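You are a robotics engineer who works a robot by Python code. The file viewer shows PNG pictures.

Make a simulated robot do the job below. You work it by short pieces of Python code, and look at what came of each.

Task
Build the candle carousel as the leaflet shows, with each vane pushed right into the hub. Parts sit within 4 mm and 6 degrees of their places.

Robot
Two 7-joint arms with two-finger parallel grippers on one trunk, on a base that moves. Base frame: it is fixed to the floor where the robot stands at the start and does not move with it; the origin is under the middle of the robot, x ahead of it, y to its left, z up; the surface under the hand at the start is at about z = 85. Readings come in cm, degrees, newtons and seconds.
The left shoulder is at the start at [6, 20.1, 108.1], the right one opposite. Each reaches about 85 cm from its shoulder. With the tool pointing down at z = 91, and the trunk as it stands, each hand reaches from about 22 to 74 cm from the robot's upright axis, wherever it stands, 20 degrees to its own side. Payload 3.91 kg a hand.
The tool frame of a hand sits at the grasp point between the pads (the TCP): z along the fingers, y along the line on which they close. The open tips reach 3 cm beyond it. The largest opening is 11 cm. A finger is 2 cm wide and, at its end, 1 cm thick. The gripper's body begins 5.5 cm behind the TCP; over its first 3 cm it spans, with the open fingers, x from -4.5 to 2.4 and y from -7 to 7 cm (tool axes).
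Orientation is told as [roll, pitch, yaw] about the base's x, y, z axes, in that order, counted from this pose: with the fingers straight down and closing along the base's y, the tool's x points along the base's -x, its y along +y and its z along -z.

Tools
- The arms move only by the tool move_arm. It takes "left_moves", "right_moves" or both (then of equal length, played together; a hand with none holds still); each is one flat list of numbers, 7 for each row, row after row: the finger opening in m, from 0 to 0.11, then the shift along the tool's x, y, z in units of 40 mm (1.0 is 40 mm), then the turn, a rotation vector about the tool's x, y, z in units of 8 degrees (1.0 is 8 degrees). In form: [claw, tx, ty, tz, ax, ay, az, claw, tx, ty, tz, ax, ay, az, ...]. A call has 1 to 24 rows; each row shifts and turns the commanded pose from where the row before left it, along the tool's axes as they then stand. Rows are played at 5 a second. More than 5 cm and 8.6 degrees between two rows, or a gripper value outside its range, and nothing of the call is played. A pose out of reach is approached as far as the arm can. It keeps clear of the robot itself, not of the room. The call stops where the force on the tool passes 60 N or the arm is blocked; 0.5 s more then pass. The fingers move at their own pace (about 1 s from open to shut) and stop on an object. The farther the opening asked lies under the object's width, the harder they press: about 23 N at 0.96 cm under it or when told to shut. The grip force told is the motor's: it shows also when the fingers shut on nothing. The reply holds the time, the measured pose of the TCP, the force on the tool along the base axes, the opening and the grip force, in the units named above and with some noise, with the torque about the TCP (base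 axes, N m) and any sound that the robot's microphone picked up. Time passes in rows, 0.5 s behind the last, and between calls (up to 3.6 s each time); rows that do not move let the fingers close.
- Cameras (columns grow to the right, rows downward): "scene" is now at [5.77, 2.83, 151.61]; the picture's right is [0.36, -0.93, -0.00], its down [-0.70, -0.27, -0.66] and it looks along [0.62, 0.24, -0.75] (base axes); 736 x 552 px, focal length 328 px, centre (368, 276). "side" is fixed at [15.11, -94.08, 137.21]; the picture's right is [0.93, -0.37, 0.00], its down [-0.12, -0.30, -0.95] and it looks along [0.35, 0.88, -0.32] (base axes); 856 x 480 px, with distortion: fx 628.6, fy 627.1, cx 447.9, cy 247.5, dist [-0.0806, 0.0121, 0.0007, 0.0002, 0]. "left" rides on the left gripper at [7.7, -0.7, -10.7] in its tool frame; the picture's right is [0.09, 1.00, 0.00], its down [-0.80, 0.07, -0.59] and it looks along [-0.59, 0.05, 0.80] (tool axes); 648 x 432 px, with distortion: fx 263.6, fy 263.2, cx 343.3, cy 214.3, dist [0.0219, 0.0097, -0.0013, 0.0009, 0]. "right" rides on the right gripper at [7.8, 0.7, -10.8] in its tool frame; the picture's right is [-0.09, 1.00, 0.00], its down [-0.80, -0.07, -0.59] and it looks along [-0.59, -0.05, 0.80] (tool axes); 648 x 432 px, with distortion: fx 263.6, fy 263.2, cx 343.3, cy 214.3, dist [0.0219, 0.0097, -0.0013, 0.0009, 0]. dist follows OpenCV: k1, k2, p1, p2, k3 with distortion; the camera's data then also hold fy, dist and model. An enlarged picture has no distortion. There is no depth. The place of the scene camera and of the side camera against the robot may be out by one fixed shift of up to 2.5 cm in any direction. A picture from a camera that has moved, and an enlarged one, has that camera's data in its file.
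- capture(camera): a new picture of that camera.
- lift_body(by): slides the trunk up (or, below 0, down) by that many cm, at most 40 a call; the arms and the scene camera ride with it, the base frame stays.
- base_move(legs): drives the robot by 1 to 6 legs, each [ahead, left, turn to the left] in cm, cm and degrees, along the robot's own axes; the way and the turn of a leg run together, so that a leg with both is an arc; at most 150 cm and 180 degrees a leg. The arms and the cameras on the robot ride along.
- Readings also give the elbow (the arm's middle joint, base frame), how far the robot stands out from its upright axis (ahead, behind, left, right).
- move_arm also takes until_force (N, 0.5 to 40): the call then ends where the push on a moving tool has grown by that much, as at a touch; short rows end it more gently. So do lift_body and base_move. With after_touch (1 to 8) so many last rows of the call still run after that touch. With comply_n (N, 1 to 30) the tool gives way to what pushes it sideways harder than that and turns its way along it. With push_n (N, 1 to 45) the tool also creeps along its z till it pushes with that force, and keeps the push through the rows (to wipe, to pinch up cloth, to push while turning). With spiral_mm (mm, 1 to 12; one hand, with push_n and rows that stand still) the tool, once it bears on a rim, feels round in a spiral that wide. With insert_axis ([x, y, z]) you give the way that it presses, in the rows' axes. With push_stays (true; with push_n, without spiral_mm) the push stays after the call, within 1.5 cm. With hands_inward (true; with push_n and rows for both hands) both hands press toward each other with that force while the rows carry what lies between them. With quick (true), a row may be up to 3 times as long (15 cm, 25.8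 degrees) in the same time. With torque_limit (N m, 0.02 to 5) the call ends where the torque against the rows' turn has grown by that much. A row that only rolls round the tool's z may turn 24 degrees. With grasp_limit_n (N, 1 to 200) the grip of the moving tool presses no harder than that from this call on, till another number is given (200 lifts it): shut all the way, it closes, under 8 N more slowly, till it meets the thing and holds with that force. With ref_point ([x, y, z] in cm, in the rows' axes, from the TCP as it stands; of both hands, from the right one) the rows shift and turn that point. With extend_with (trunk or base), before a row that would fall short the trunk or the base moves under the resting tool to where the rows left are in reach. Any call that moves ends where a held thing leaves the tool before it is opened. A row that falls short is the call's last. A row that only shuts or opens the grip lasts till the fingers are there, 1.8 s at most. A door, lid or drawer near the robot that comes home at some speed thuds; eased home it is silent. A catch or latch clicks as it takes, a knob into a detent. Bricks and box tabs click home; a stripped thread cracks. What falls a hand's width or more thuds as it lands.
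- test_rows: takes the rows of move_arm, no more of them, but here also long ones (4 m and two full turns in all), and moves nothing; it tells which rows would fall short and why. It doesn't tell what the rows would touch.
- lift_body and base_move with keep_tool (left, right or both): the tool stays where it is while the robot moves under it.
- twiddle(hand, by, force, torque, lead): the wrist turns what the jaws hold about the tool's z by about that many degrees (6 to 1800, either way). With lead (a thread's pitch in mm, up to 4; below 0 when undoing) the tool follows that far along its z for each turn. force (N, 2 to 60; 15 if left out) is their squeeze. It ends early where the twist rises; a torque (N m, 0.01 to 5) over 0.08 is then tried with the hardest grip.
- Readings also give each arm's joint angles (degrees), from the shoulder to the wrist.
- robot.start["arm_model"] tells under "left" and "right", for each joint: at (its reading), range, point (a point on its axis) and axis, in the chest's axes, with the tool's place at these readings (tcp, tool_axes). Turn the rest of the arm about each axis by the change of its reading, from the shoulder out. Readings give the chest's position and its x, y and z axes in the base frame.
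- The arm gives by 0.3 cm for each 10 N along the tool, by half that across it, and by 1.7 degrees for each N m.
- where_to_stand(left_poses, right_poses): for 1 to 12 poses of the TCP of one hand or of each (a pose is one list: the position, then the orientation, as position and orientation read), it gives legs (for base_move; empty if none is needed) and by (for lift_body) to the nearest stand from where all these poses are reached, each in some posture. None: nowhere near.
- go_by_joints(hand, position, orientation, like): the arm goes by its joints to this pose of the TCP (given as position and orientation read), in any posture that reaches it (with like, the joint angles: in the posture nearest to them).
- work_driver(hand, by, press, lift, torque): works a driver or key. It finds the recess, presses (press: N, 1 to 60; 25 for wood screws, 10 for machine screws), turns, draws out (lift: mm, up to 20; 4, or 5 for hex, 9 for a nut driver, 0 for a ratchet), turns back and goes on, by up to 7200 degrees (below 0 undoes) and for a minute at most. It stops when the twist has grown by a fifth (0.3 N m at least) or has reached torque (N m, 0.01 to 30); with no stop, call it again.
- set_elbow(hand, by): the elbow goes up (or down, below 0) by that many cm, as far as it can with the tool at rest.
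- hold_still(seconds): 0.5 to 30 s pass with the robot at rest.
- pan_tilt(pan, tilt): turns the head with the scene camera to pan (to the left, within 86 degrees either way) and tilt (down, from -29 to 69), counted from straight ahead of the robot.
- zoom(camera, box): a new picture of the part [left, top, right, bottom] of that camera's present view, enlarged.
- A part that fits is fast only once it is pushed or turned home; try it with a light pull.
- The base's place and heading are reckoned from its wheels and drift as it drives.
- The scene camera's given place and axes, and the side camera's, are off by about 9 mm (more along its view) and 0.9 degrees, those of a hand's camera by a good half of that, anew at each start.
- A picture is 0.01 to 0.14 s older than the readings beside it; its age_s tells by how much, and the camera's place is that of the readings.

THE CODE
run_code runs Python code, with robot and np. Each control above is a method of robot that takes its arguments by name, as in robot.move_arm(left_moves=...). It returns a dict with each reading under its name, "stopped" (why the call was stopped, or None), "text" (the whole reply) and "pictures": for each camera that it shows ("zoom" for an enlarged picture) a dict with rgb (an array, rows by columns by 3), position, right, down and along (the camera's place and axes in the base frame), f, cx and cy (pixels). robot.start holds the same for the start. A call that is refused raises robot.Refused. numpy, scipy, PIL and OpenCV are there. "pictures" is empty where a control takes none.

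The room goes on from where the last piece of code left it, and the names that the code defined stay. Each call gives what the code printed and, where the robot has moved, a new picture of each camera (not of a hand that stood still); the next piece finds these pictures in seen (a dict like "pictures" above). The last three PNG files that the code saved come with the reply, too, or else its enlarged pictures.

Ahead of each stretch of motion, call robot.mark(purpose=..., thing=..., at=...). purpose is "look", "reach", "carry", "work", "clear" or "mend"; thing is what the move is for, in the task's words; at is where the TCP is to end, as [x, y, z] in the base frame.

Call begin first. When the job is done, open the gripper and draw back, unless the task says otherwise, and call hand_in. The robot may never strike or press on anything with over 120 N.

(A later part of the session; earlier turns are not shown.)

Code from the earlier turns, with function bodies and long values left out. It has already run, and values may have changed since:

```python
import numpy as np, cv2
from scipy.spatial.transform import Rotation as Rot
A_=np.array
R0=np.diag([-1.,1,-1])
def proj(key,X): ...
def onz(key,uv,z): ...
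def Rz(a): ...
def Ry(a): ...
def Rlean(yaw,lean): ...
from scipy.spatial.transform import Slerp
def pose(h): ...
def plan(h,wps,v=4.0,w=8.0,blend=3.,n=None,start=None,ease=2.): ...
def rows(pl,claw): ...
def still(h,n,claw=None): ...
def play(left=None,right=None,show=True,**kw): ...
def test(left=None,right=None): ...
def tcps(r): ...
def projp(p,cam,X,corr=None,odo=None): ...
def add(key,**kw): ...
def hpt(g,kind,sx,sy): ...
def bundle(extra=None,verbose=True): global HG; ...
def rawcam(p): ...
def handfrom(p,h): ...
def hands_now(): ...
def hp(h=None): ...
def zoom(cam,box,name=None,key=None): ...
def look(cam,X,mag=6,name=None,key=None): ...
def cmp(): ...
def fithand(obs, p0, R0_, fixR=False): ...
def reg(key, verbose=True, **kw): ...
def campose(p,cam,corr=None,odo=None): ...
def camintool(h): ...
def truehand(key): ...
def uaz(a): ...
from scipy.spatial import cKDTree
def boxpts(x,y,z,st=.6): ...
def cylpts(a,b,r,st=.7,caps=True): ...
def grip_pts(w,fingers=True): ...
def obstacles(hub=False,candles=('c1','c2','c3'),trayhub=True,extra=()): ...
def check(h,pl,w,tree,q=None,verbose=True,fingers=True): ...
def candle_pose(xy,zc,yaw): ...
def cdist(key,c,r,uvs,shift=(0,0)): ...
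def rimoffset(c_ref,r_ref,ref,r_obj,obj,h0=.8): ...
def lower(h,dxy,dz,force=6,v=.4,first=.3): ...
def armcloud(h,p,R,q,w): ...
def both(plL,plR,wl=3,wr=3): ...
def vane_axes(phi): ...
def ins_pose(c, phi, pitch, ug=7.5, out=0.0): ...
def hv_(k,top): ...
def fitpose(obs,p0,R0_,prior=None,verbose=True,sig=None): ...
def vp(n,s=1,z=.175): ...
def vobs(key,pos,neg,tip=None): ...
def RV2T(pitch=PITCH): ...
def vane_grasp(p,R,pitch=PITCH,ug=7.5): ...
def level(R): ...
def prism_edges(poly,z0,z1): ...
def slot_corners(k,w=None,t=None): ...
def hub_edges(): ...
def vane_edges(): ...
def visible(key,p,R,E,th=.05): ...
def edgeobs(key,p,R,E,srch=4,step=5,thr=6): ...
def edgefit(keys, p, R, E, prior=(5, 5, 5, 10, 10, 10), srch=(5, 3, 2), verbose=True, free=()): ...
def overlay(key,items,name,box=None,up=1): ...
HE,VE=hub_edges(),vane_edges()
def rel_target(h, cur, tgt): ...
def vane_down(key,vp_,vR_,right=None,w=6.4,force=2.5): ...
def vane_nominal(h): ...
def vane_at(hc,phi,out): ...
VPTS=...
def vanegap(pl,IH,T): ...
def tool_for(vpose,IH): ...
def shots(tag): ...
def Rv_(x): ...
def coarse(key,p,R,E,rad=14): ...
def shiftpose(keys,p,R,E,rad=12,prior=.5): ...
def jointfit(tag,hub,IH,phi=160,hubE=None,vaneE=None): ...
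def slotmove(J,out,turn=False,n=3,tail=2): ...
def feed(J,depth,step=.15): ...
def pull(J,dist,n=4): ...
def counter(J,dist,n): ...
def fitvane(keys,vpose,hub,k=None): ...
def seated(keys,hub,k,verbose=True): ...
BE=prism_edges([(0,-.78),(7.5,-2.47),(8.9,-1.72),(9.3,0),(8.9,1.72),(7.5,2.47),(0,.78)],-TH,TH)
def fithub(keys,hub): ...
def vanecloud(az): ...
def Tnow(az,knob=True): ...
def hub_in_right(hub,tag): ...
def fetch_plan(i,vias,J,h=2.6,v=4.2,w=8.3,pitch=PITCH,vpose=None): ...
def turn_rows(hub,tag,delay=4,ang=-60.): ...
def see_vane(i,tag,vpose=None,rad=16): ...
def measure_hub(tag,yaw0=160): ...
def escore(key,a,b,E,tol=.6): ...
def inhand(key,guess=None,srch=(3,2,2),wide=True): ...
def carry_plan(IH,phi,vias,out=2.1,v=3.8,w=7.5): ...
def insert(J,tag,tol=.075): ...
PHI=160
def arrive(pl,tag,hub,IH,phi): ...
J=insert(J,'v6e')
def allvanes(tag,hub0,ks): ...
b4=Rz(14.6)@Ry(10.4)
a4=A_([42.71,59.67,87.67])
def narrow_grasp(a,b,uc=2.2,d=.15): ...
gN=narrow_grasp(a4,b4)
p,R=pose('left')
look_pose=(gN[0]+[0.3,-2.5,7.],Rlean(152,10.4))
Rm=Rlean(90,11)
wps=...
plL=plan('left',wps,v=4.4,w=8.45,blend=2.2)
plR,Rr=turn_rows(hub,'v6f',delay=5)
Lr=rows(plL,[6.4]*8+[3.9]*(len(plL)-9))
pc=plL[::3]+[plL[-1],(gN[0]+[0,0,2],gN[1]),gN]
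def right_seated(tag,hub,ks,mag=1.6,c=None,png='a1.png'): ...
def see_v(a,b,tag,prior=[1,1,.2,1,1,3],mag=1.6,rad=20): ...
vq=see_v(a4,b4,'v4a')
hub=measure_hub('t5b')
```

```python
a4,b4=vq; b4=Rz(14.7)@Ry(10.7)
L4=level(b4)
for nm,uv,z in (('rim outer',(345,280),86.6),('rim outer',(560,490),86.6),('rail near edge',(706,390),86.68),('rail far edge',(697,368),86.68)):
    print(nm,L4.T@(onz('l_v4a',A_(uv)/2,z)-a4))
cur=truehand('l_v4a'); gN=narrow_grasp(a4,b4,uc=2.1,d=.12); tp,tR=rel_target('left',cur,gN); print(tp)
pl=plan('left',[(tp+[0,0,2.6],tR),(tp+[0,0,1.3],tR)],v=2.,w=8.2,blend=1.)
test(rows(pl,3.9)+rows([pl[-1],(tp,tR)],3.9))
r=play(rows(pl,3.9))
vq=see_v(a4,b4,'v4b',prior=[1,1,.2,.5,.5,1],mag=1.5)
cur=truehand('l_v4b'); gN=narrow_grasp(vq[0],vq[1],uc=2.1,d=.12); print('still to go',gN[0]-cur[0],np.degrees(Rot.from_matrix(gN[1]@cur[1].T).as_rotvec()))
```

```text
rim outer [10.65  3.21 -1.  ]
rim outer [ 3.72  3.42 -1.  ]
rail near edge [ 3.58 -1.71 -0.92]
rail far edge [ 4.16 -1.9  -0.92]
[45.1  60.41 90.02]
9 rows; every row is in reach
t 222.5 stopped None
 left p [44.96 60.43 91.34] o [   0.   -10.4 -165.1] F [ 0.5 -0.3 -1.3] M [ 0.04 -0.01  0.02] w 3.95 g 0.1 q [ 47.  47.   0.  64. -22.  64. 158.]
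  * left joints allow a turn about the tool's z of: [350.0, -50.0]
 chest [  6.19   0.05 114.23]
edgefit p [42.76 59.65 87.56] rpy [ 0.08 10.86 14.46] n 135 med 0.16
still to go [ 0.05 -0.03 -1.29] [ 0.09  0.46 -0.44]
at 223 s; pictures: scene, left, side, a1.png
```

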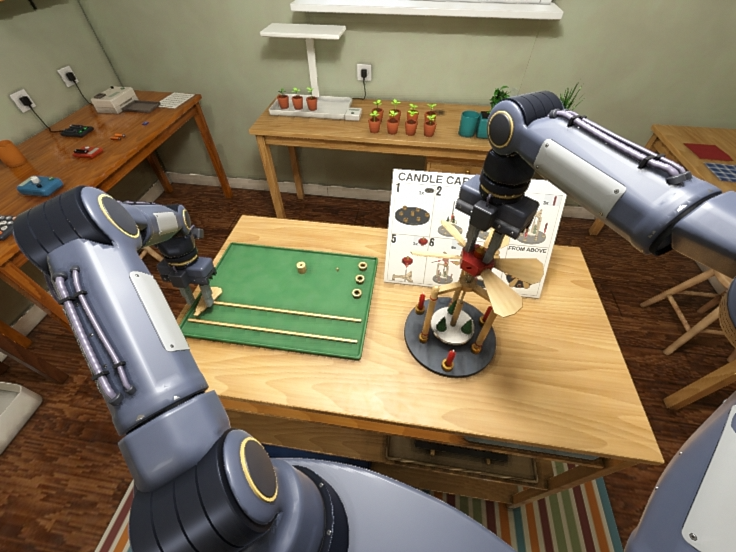

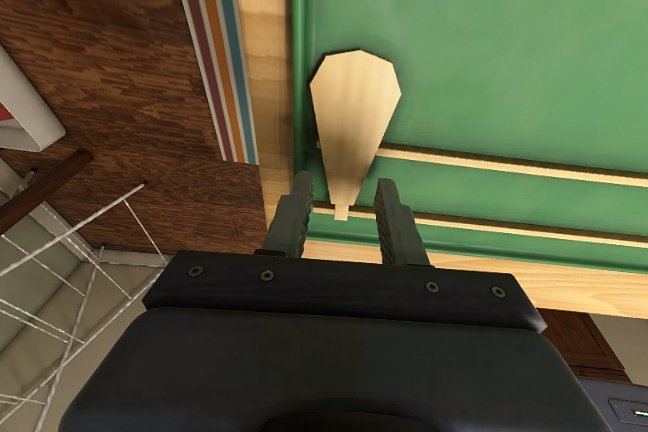

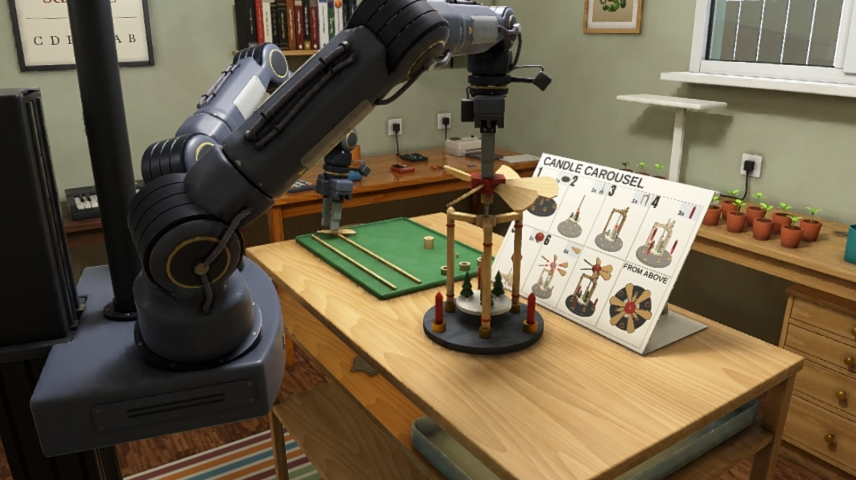

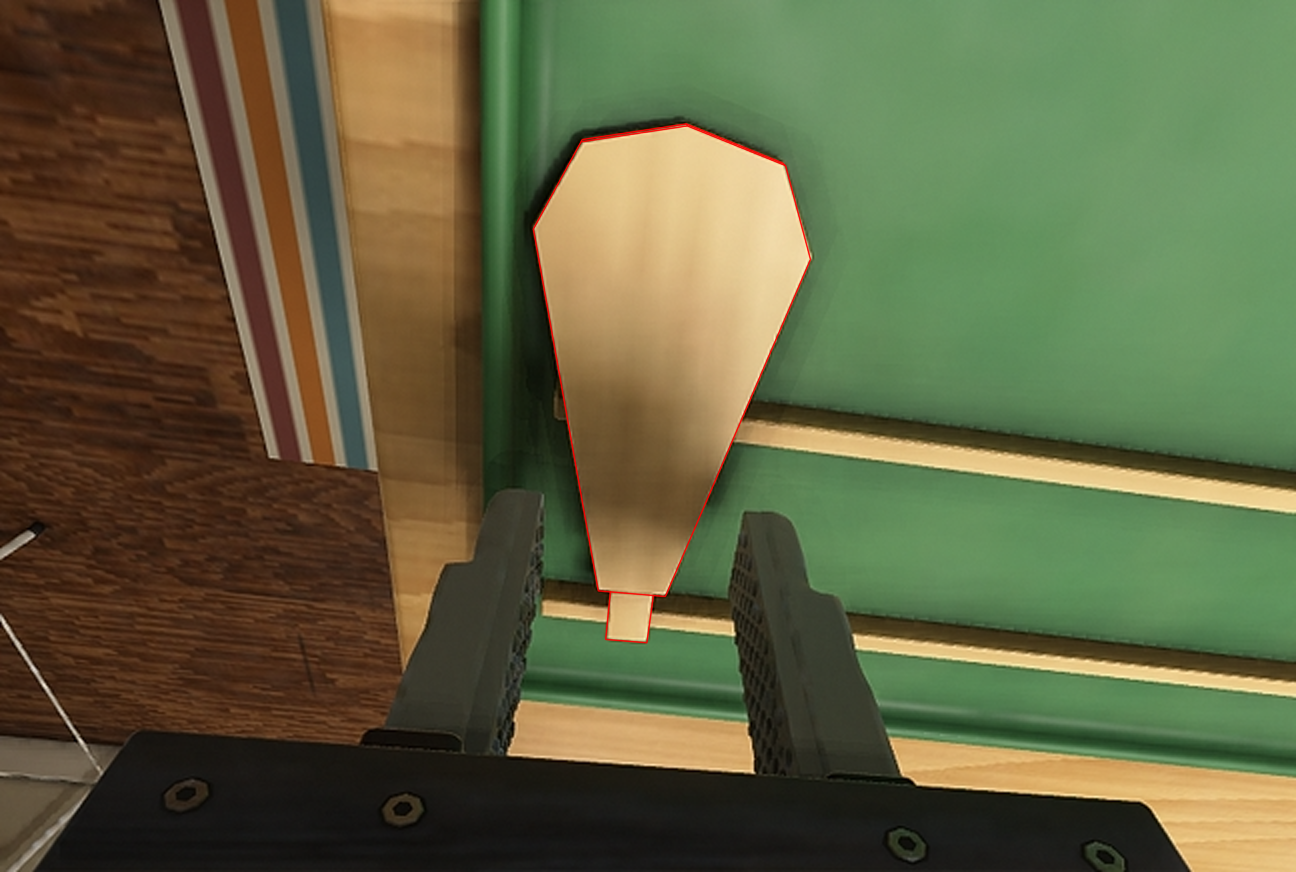

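```python
a4,b4=vq
tp,tR=rel_target('left',cur,gN)
pl=plan('left',[(tp+[0,0,-.03],tR)],v=.33,ease=0)
r=play(rows(pl,3.9),until_force=2.5); print('over plan',pose('left')[0]-tp)
assert pose('left')[0][2]-tp[2]<.25
r=play(still('left',2,2.1))
vq=see_v(a4,b4,'v4c',prior=[1,1,.2,1,1,1],mag=1.5)
h=truehand('l_v4c'); IHn=(h[1].T@(vq[0]-h[0]),h[1].T@vq[1]); print(IHn[0],np.degrees(Rot.from_matrix(RV2T(0)@IHn[1]).as_rotvec()))
look('side',a4+b4@A_([3,0,0]),8,'a2.png','tmp')
```

```text
t 223.8 stopped None
 left p [45.25 60.39 89.99] o [  -0.2  -10.8 -165.5] F [0.1 0.9 0. ] M [ 0.01 -0.02  0.05] w 3.95 g 0.1 q [ 47.  49.  -0.  63. -22.  64. 158.]
  * left joints allow a turn about the tool's z of: [350.0, -50.0]
 chest [  6.2    0.05 114.23]
over plan [ 0.24 -0.01 -0.06]
t 224.8 stopped None
 left p [45.25 60.43 90.04] o [  -0.2  -11.1 -165.9] F [ 0.1 -0.5  0.4] M [ 0.02  0.   -0.02] w 2.91 g 18.5 q [ 47.  49.  -0.  63. -22.  64. 158.]
  * left_mean force: [-0.21, -0.09, -0.06]
  * right_mean force: [0.05, 0.2, -0.09]
  * left joints allow a turn about the tool's z of: [350.0, -50.0]
 chest [  6.19   0.05 114.23]
edgefit p [42.65 59.58 87.67] rpy [ 0.64 10.2  15.1 ] n 140 med 0.27
[-2.13  0.08  2.93] [ 0.26 -0.77  1.03]
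at 225 s; pictures: scene, left, side, a1.png, a2.png
```

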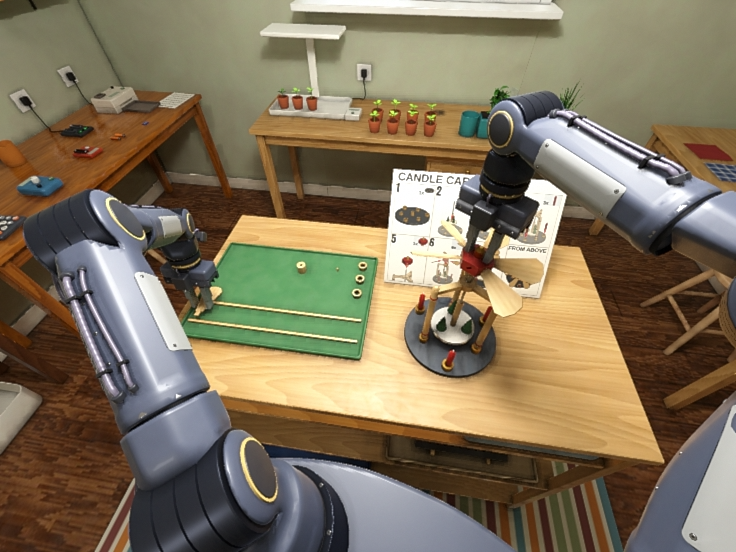

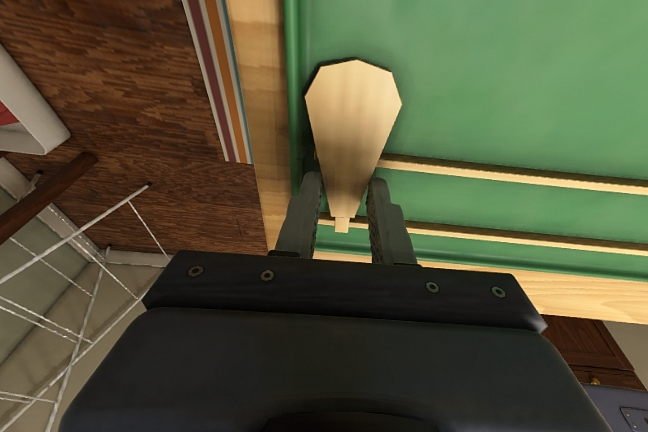

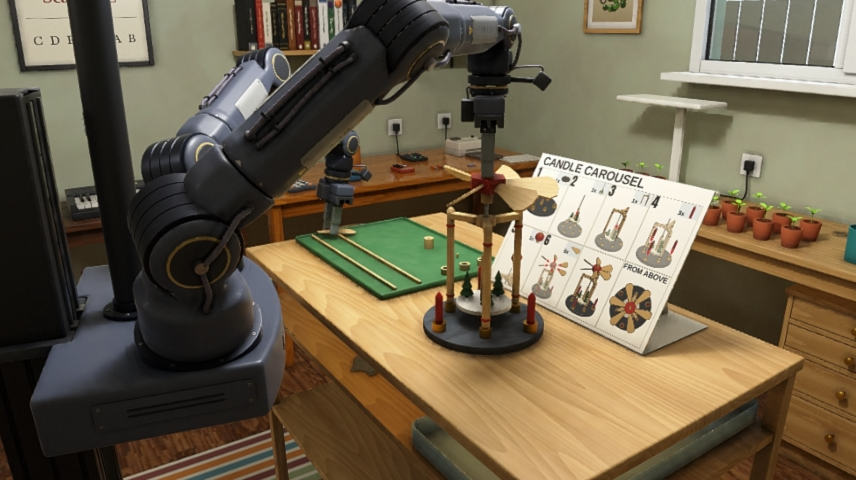

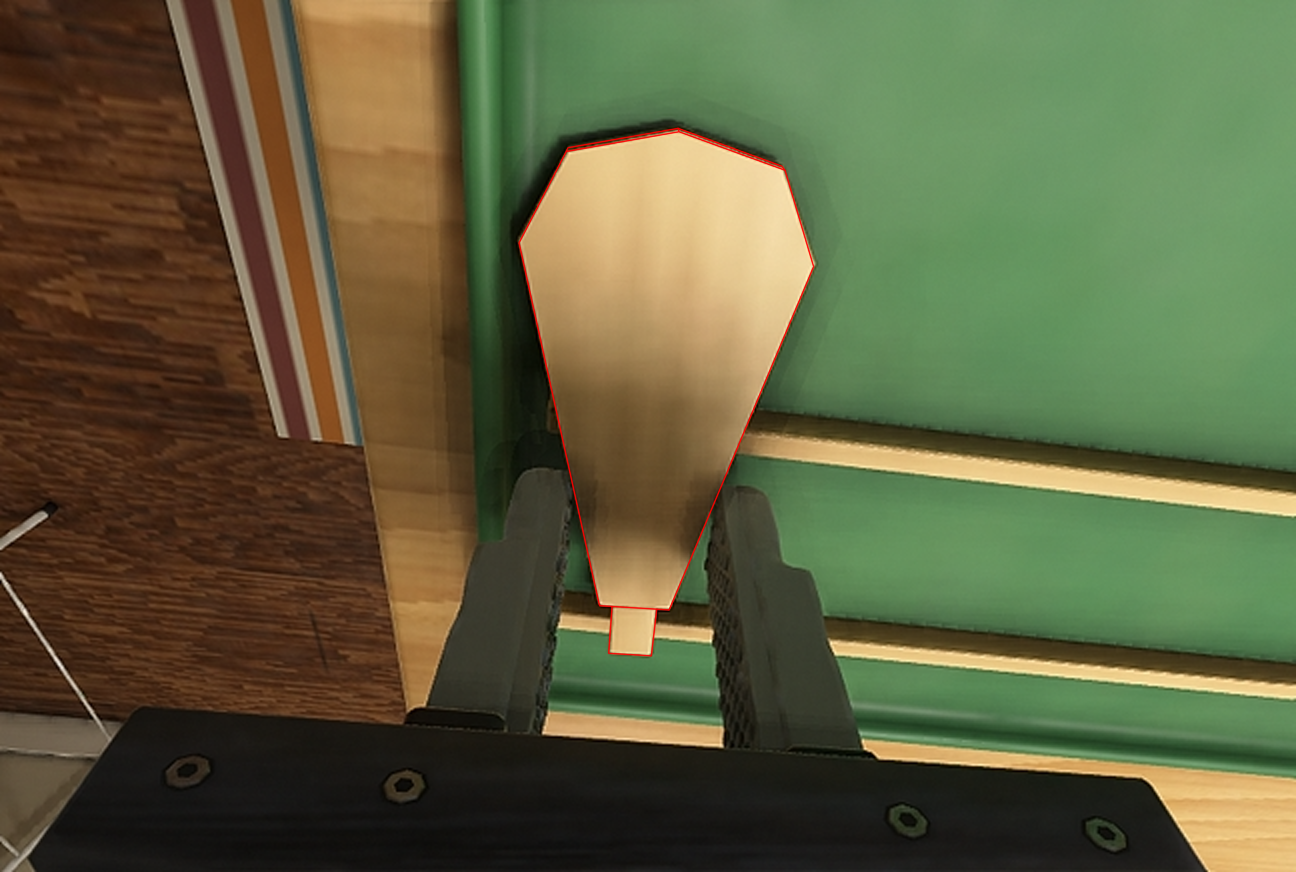

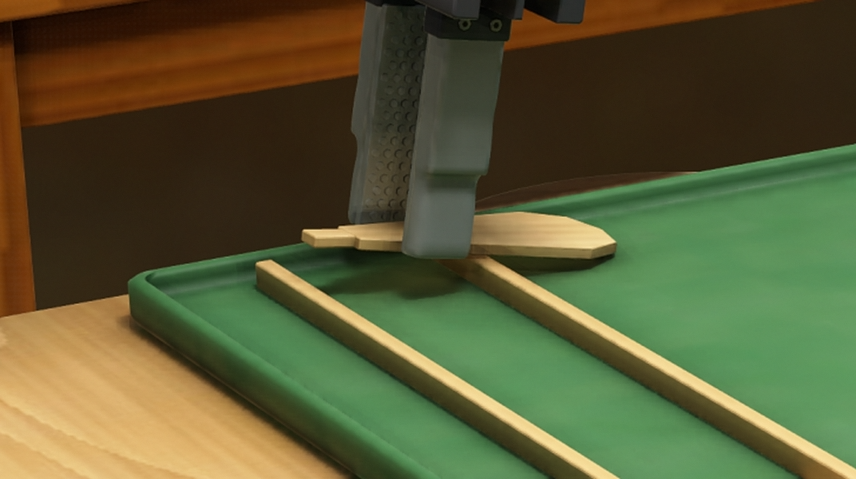

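```python
VF=(A_([55.,53.5,85.98]),Rz(-60))
IHn2=(IHn[0],RV2T(0).T@Rz(1.0))
tp,tR=tool_for(VF,IHn2); print(tp,Rot.from_matrix(tR@R0.T).as_euler('xyz',degrees=True))
p,R=pose('left')
pl=plan('left',[(p+[0,-.2,2.6],R),(tp+[0,0,2.6],tR),(tp+[0,0,.6],tR)],v=2.2,w=8.,blend=1.5)
print(len(pl),np.round([((VPTS@IHn[1].T+IHn[0])@R_.T+p_)[:,2].min() for p_,R_ in pl],1))
check('left',pl,3,Tnow([100,40,-20,-80,-140]))
test(rows(pl,2.1))
robot.mark(purpose="carry",thing="last vane, from the tray rim to the free tray floor",at=[float(x) for x in tp])
r=play(rows(pl,2.1),show=False)
r=play(rows(plan('left',[(tp+[0,0,-.5],tR)],v=.2,ease=0,start=pl[-1]),2.1),until_force=2.5)
print('over plan',pose('left')[0]-tp)
h=pose('left'); vq=see_v(h[0]+h[1]@IHn[0],h[1]@IHn[1],'v4d',prior=[1,1,.2,1,1,2],mag=1.5)
look('side',VF[0]+VF[1]@A_([3,0,0]),8,'a2.png','tmp')
```

```text
[56.1  51.68 88.91] [  0.   0. 119.]
15 [85.9 86.5 88.  88.6 88.5 88.5 88.6 88.6 88.6 88.6 88.7 88.7 88.5 87.1 86.6]
left hand gap [41.2 41.3 41.4 40.3 38.5 36.3 34.3 32.4 30.8 29.4 28.2 27.3 26.3 25.8 25.7] arm gap 34.0 low 86.5 ik 0.0 q [ 43.  50.  16.  70. -36.  55. 104.]
14 rows; every row is in reach
t 229.6 stopped stopped in row 5 (left hand): the force on the tool changed by as much as was asked; the commanded pose now lies on the row's line, as far along as the tool got
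 left p [55.99 51.68 88.84] o [  0.2  -0.3 119.2] F [-0.2 -0.6 -0.3] M [-0.03 -0.02 -0.01] w 2.87 g 18.4 q [ 43.  52.  15.  67. -36.  55. 103.]
  * left joints allow a turn about the tool's z of: [290.0, -110.0]
  * stopped in row 5 (left hand): the force on the tool changed by as much as was asked; the commanded pose now lies on the row's line, as far along as the tool got
 chest [  6.19   0.03 114.18]
over plan [-0.11  0.   -0.07]
edgefit p [55.05 53.36 86.04] rpy [ -0.04   0.37 -59.83] n 141 med 0.17
at 230 s; pictures: scene, left, side, a1.png, a2.png
```

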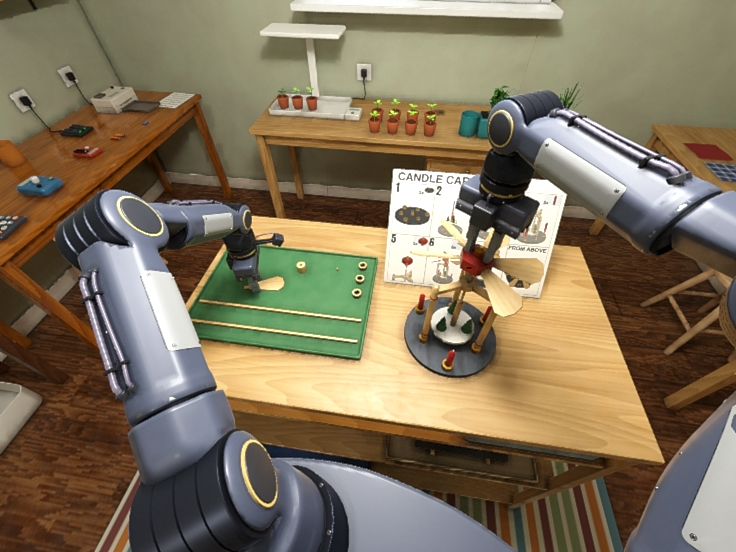

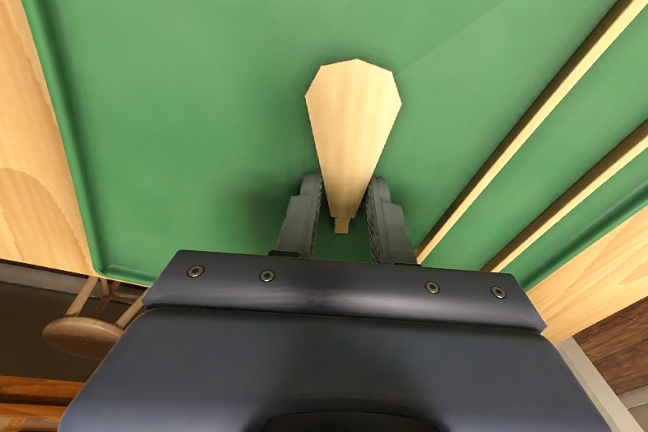

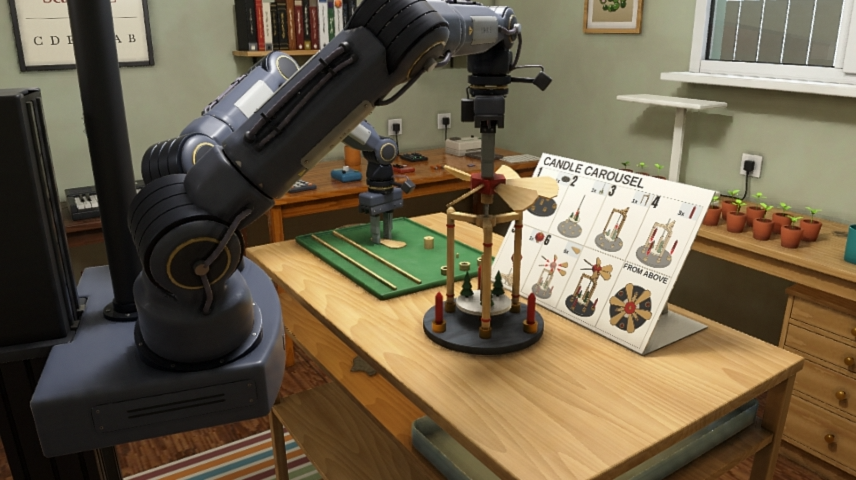

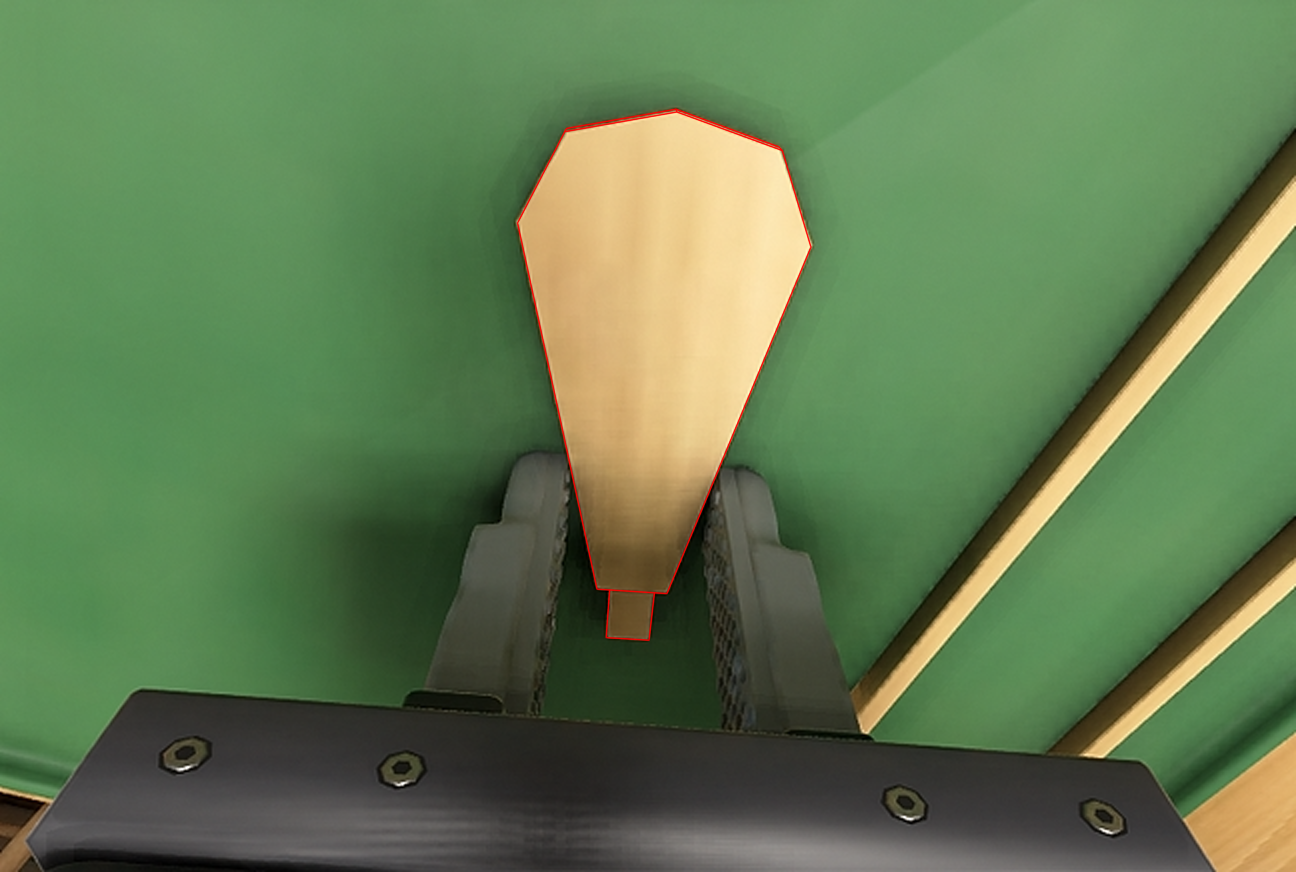

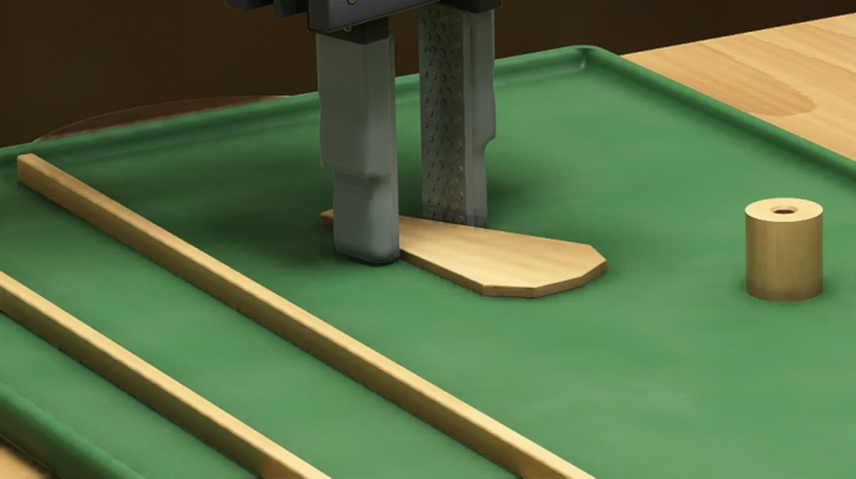

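```python
vq=(A_([vq[0][0],vq[0][1],85.98]),level(vq[1]))
cur=truehand('l_v4d'); g=vane_grasp(*vq); tp,tR=rel_target('left',cur,g); p,R=pose('left')
pl=plan('left',[(p+[0,0,1.],R),(tp+[0,0,1.6],tR)],v=1.6,w=7,blend=1.,ease=1.5)
print(len(pl),np.round([(grip_pts(6.4)@R_.T+p_)[:,2].min() for p_,R_ in pl],2))
robot.mark(purpose="reach",thing="last vane, by its wide corners",at=[float(x) for x in tp])
r=play(still('left',1,6.4)+rows(pl,6.4))
vq=see_vane(4,'v4e',vpose=vq)
```

```text
7 [85.82 86.3  86.88 86.97 87.11 87.27 87.33]
t 232.6 stopped None
 left p [58.9  46.69 90.52] o [ -0.3 -24.1 120.3] F [-0.1  1.   0.2] M [-0.02  0.03  0.03] w 6.38 g 0.0 q [ 22.  56.   1.  66. -49.  65. 126.]
  * left joints allow a turn about the tool's z of: [300.0, -90.0]
 chest [  6.22   0.   114.19]
edgefit p [55.15 53.44 86.  ] rpy [  0.05   0.25 -59.91] n 150 med 0.13
at 233 s; pictures: scene, left, side, a1.png
```

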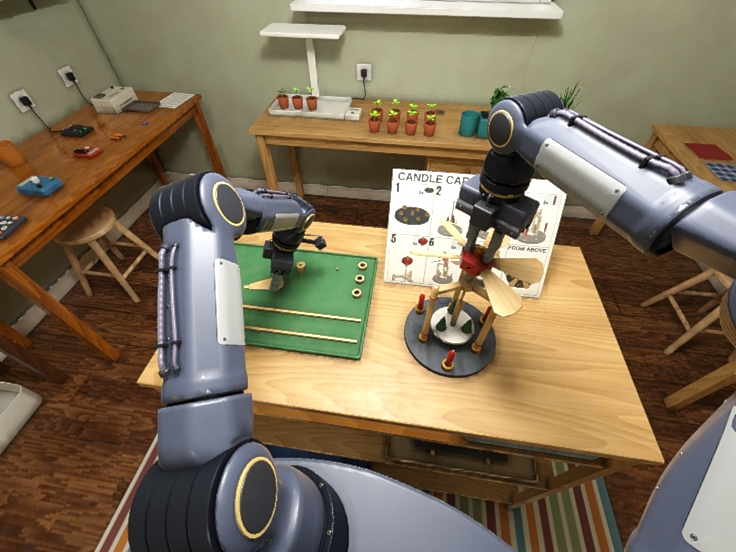

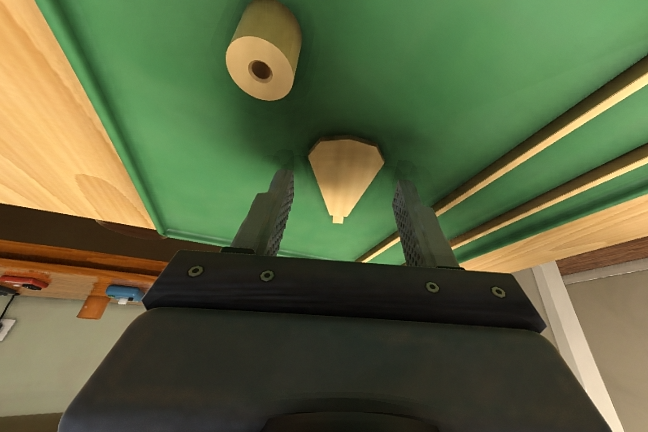

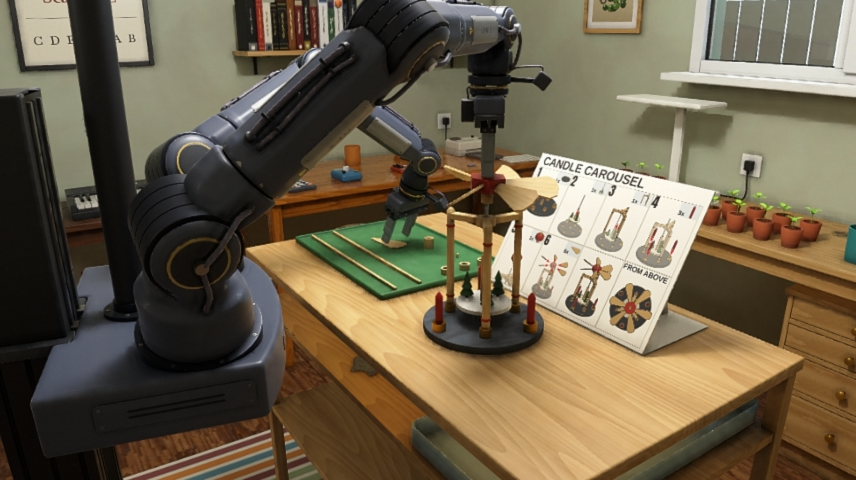

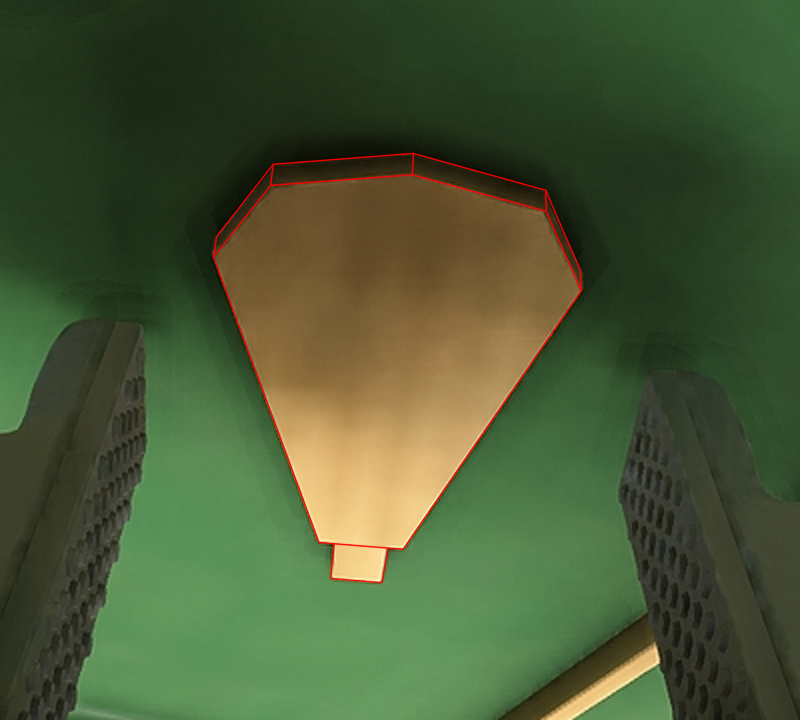

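```python
r=vane_down('l_v4e',vq[0],level(vq[1]))
assert pose('left')[0][2]<89.25
r=play(still('left',2,0))
look('left',vq[0]+vq[1]@A_([4.5,0,0]),2.2,None,'l_v4g')
(a,b),IH=inhand('l_v4g')
overlay('l_v4g',[(a,b,VE,(255,0,0))],'a1.png',(130,20,530,380),2)
hub=measure_hub('t5c')
p,R=pose('left')
pl=carry_plan(IH,PHI,[(p+[0,0,4],R),((50,37,104),.5),((43.5,20,112.8),.87)],v=4.,w=8.2)
T=Tnow([100,40,-20,-80,-140])
print(len(pl)); check('left',pl,4.85,T); vanegap(pl,IH,T); vanegap(pl,IH,cKDTree(np.concatenate(vanecloud([100,220])))); both(pl,[pose('right')],4.85,2.8); test(rows(pl,0))
for p_,R_ in pl: print(np.round(p_,1),np.round(Rot.from_matrix(R_@R0.T).as_euler('xyz',degrees=True),0))
```

```text
move [ 0.09 -0.07 -1.59] [-0.16  0.09 -0.03]
t 235.3 stopped stopped in row 5 (left hand): the force on the tool changed by as much as was asked; the commanded pose now lies on the row's line, as far along as the tool got
 left p [58.95 46.49 89.05] o [ -0.2 -24.1 120.3] F [0.1 0.2 0. ] M [ 0.01 -0.02 -0.02] w 6.38 g 0.1 q [ 22.  58.   0.  65. -49.  64. 127.]
  * left joints allow a turn about the tool's z of: [300.0, -90.0]
  * stopped in row 5 (left hand): the force on the tool changed by as much as was asked; the commanded pose now lies on the row's line, as far along as the tool got
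 chest [  6.22   0.   114.18]
height over plan [-0.04 -0.13  0.12]
t 236.5 stopped None
 left p [59.07 46.49 89.03] o [  0.  -24.2 120.3] F [-0.5 -0.2  2.1] M [0.05 0.01 0.01] w 4.84 g 22.5 q [ 22.  59.   0.  64. -49.  64. 126.]
  * left_mean force: [-0.19, -0.04, 0.56]
  * right_mean force: [0.0, 0.24, -0.02]
  * left joints allow a turn about the tool's z of: [300.0, -90.0]
 chest [  6.21  -0.01 114.19]
vertex in tool [0.63 0.02 3.03] turn [-0.24  0.13 -0.19] score 89
hub [ 59.83  -0.97 111.88] [ -0.97  -1.42 160.11] 211
23
left hand gap [14.8 15.  15.4 16.6 18.1 17.7 16.8 16.6 17.3 18.6 19.9 19.9 18.2 17.2 16.1 14.1 12.6 11.7 10.8 10.4  8.9  6.5  5.7] arm gap 20.4 low 85.9 ik 0.03 q [ 23.  16.  44. 115.   6.  36.  -1.]
vane gap [28.2 28.2 28.4 27.9 27.4 27.  26.8 26.7 26.8 27.  27.1 25.  22.3 19.7 17.3 15.1 11.8  7.8  4.5  4.   4.   1.3  0.3]
vane gap [42.5 41.9 40.  38.3 36.8 35.3 33.5 31.8 30.2 28.6 27.1 25.  22.3 19.7 17.3 15.1 11.8  7.8  4.5  4.   4.3  2.9  2.4]
arms gap [26.2 26.1 25.8 25.  24.  23.7 23.5 22.7 22.8 23.8 25.3 25.  23.5 22.  20.4 18.4 16.9 15.6 13.9 12.6 10.5  7.8  6.8]
22 rows; every row is in reach
[59.1 46.5 89. ] [  0. -24. 120.]
[59.1 46.5 90. ] [  0. -24. 120.]
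[58.8 46.2 93. ] [ -0. -24. 118.]
[57.8 45.1 94.6] [ -1. -21. 111.]
[56.7 44.  95.9] [ -3. -19. 104.]
[55.7 42.9 97.1] [ -5. -17.  97.]
[54.6 41.9 98.4] [ -7. -15.  90.]
[53.6 40.8 99.6] [ -9. -14.  82.]
[ 52.6  39.7 100.9] [-11. -12.  75.]
[ 51.5  38.6 102.2] [-14. -11.  68.]
[ 50.5  37.5 103.4] [-16. -11.  61.]
[ 49.5  35.6 104.7] [-19. -10.  53.]
[ 48.5  33.  106.1] [-21. -10.  46.]
[ 47.4  30.3 107.5] [-24. -11.  39.]
[ 46.4  27.7 108.8] [-27. -11.  32.]
[ 45.4  25.1 110.2] [-29. -12.  25.]
[ 44.4  22.4 111.5] [-31. -13.  17.]
[ 43.7  19.3 112.8] [-34. -15.  10.]
[ 43.8  15.4 113.5] [-35. -16.   5.]
[ 44.   11.4 114. ] [-36. -18.  -0.]
[ 44.9   7.7 114.5] [-38. -19.  -5.]
[ 47.1   5.7 114.6] [-38. -19.  -6.]
[ 48.    5.2 114.6] [-38. -19.  -6.]
at 237 s; pictures: scene, left, side, a1.png
```

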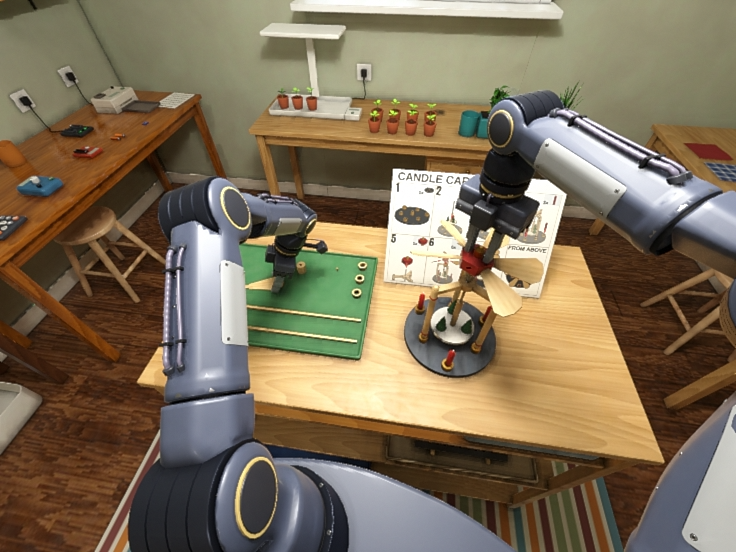

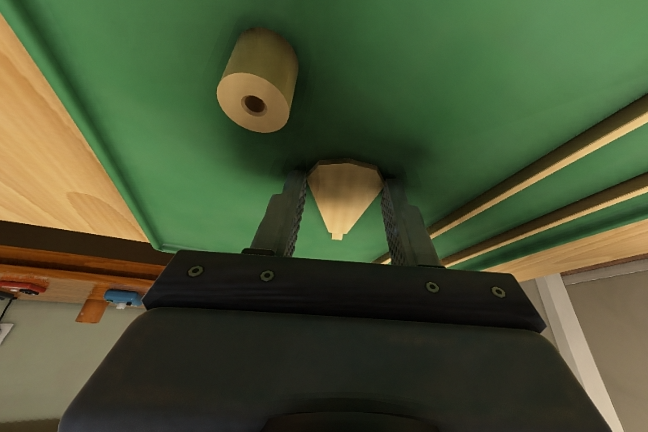

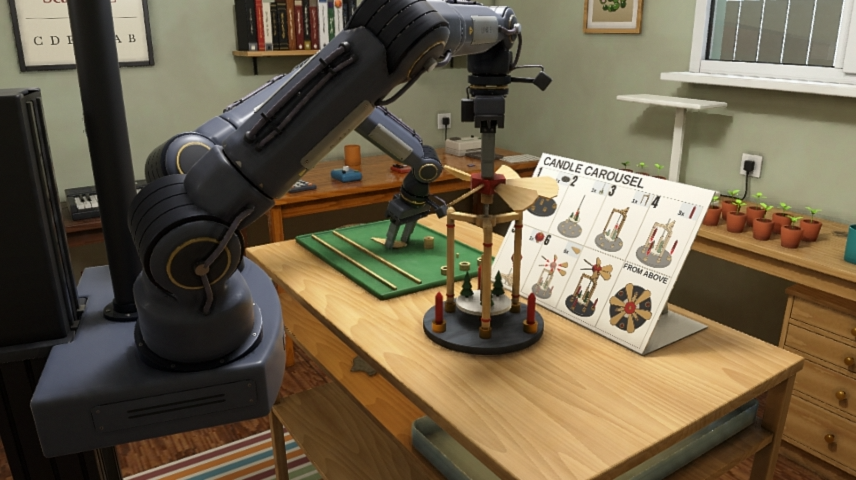

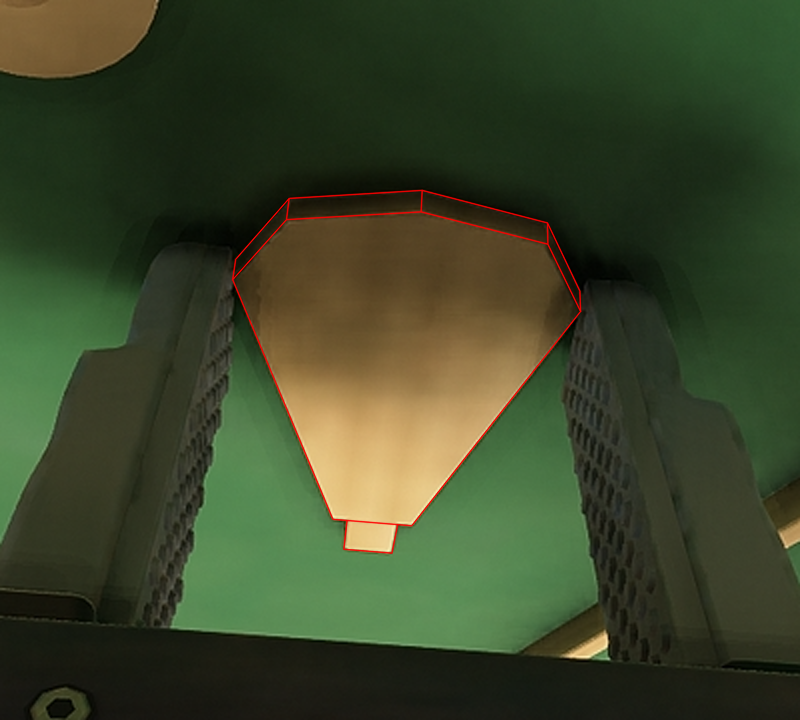

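```python
robot.mark(purpose="carry",thing="last vane",at=[float(x) for x in pl[-1][0]])
J=arrive(pl,'v4h',hub,IH,PHI)
```

```text
knob in right tool [0.19 0.   2.5 ]
t 241.4 stopped None
 left p [ 47.78   5.22 114.52] o [-37.7 -19.4  -5.4] F [-0.1  0.4 -0.6] M [-0.01 -0.01 -0.01] w 4.84 g 22.8 q [ 32.  19.  53. 115.   0.  36.   3.]
 right p [ 59.73  -0.78 116.73] o [  0.2   0.2 155.8] F [ 0.2 -0.4  4.3] M [ 0.   -0.03  0.  ] w 1.71 g 22.8 q [ -12.   50.   36.   60.  -42.   92. -111.]
  * left_mean force: [0.37, -0.04, -0.15]
  * right_mean force: [-0.49, 0.06, 4.94]
  * left joints allow a turn about the tool's z of: [230.0, -190.0]
  * right joints allow a turn about the tool's z of: [320.0, -70.0]
 chest [  6.1   -0.2  114.09]
vertex in tool [0.64 0.01 3.04] turn [-0.76 -0.01 -0.17] score 88
hub [ 59.79  -1.13 111.91] [ -1.14  -1.49 160.25] med 0.26
tab in slot (out,across,normal) [ 1.2   0.16 -0.14] turn about these [ 1.15  0.74 -1.27]
at 241 s; pictures: scene, right, left, side, a1.png
```

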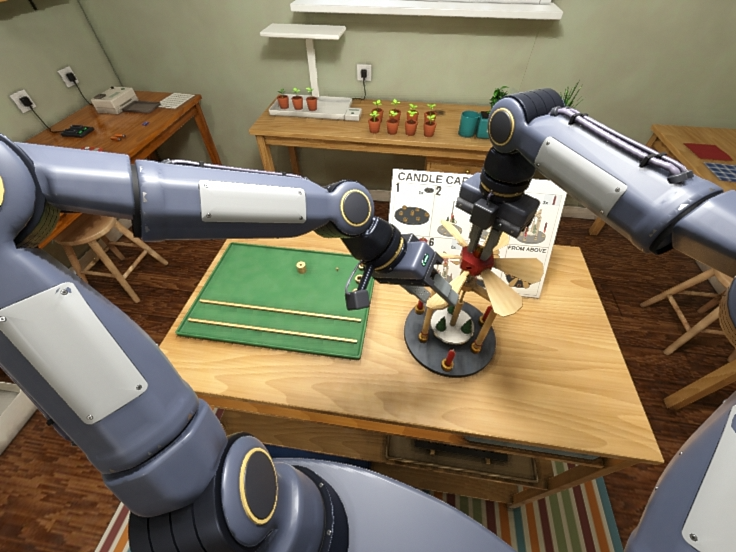

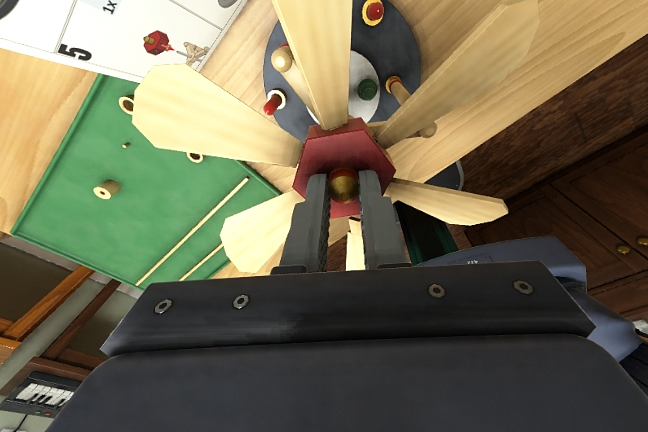

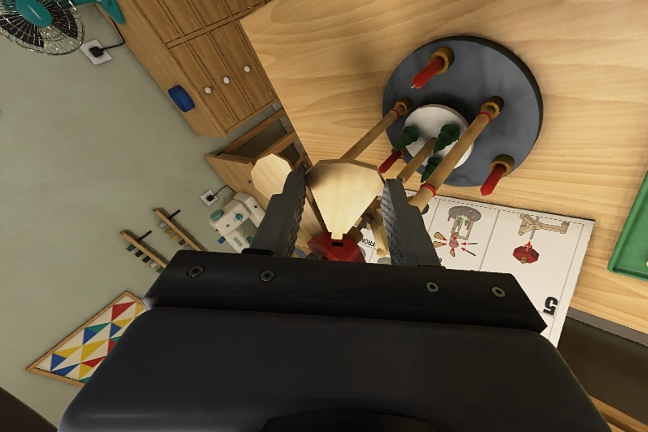

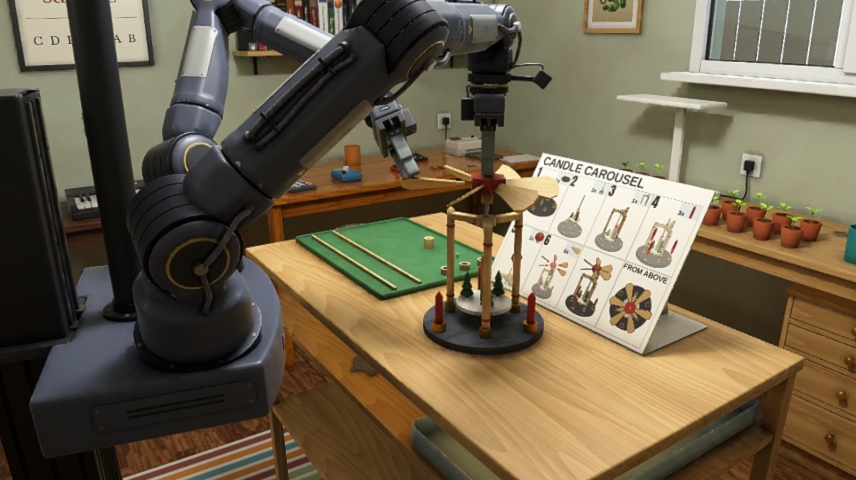

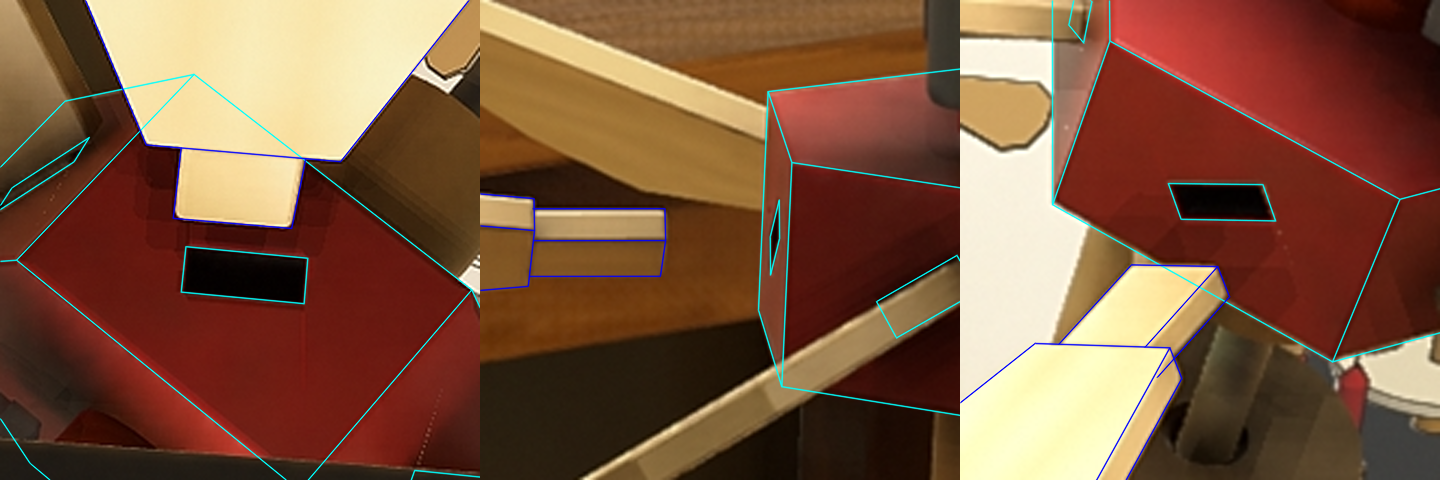

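```python
robot.mark(purpose="carry",thing="last vane",at=[float(x) for x in pose('left')[0]-J['S']@(J['e']-[.25,0,0])])
r=play(slotmove(J,.25,turn=True,n=3)); shots('v4i'); J=jointfit('v4i',J['hub'],J['IH'],PHI)
```

```text
t 242.5 stopped None
 left p [ 48.75   5.06 114.82] o [-36.  -18.5  -5.4] F [ 0.1 -0.4 -0.9] M [0.   0.03 0.  ] w 4.84 g 22.3 q [ 28.  20.  50. 112.  -3.  38.   7.]
  * left_mean force: [-0.09, -0.06, -0.17]
  * right_mean force: [0.17, 0.44, 5.01]
  * left joints allow a turn about the tool's z of: [230.0, -190.0]
 chest [  6.1   -0.21 114.09]
vertex in tool [0.63 0.02 3.05] turn [-0.46 -0.03 -0.2 ] score 87
hub [ 59.81  -1.11 111.9 ] [ -0.87  -1.48 160.18] med 0.24
tab in slot (out,across,normal) [ 0.33 -0.08  0.1 ] turn about these [-0.27  0.02 -0.02]
at 243 s; pictures: scene, left, side, a1.png
```

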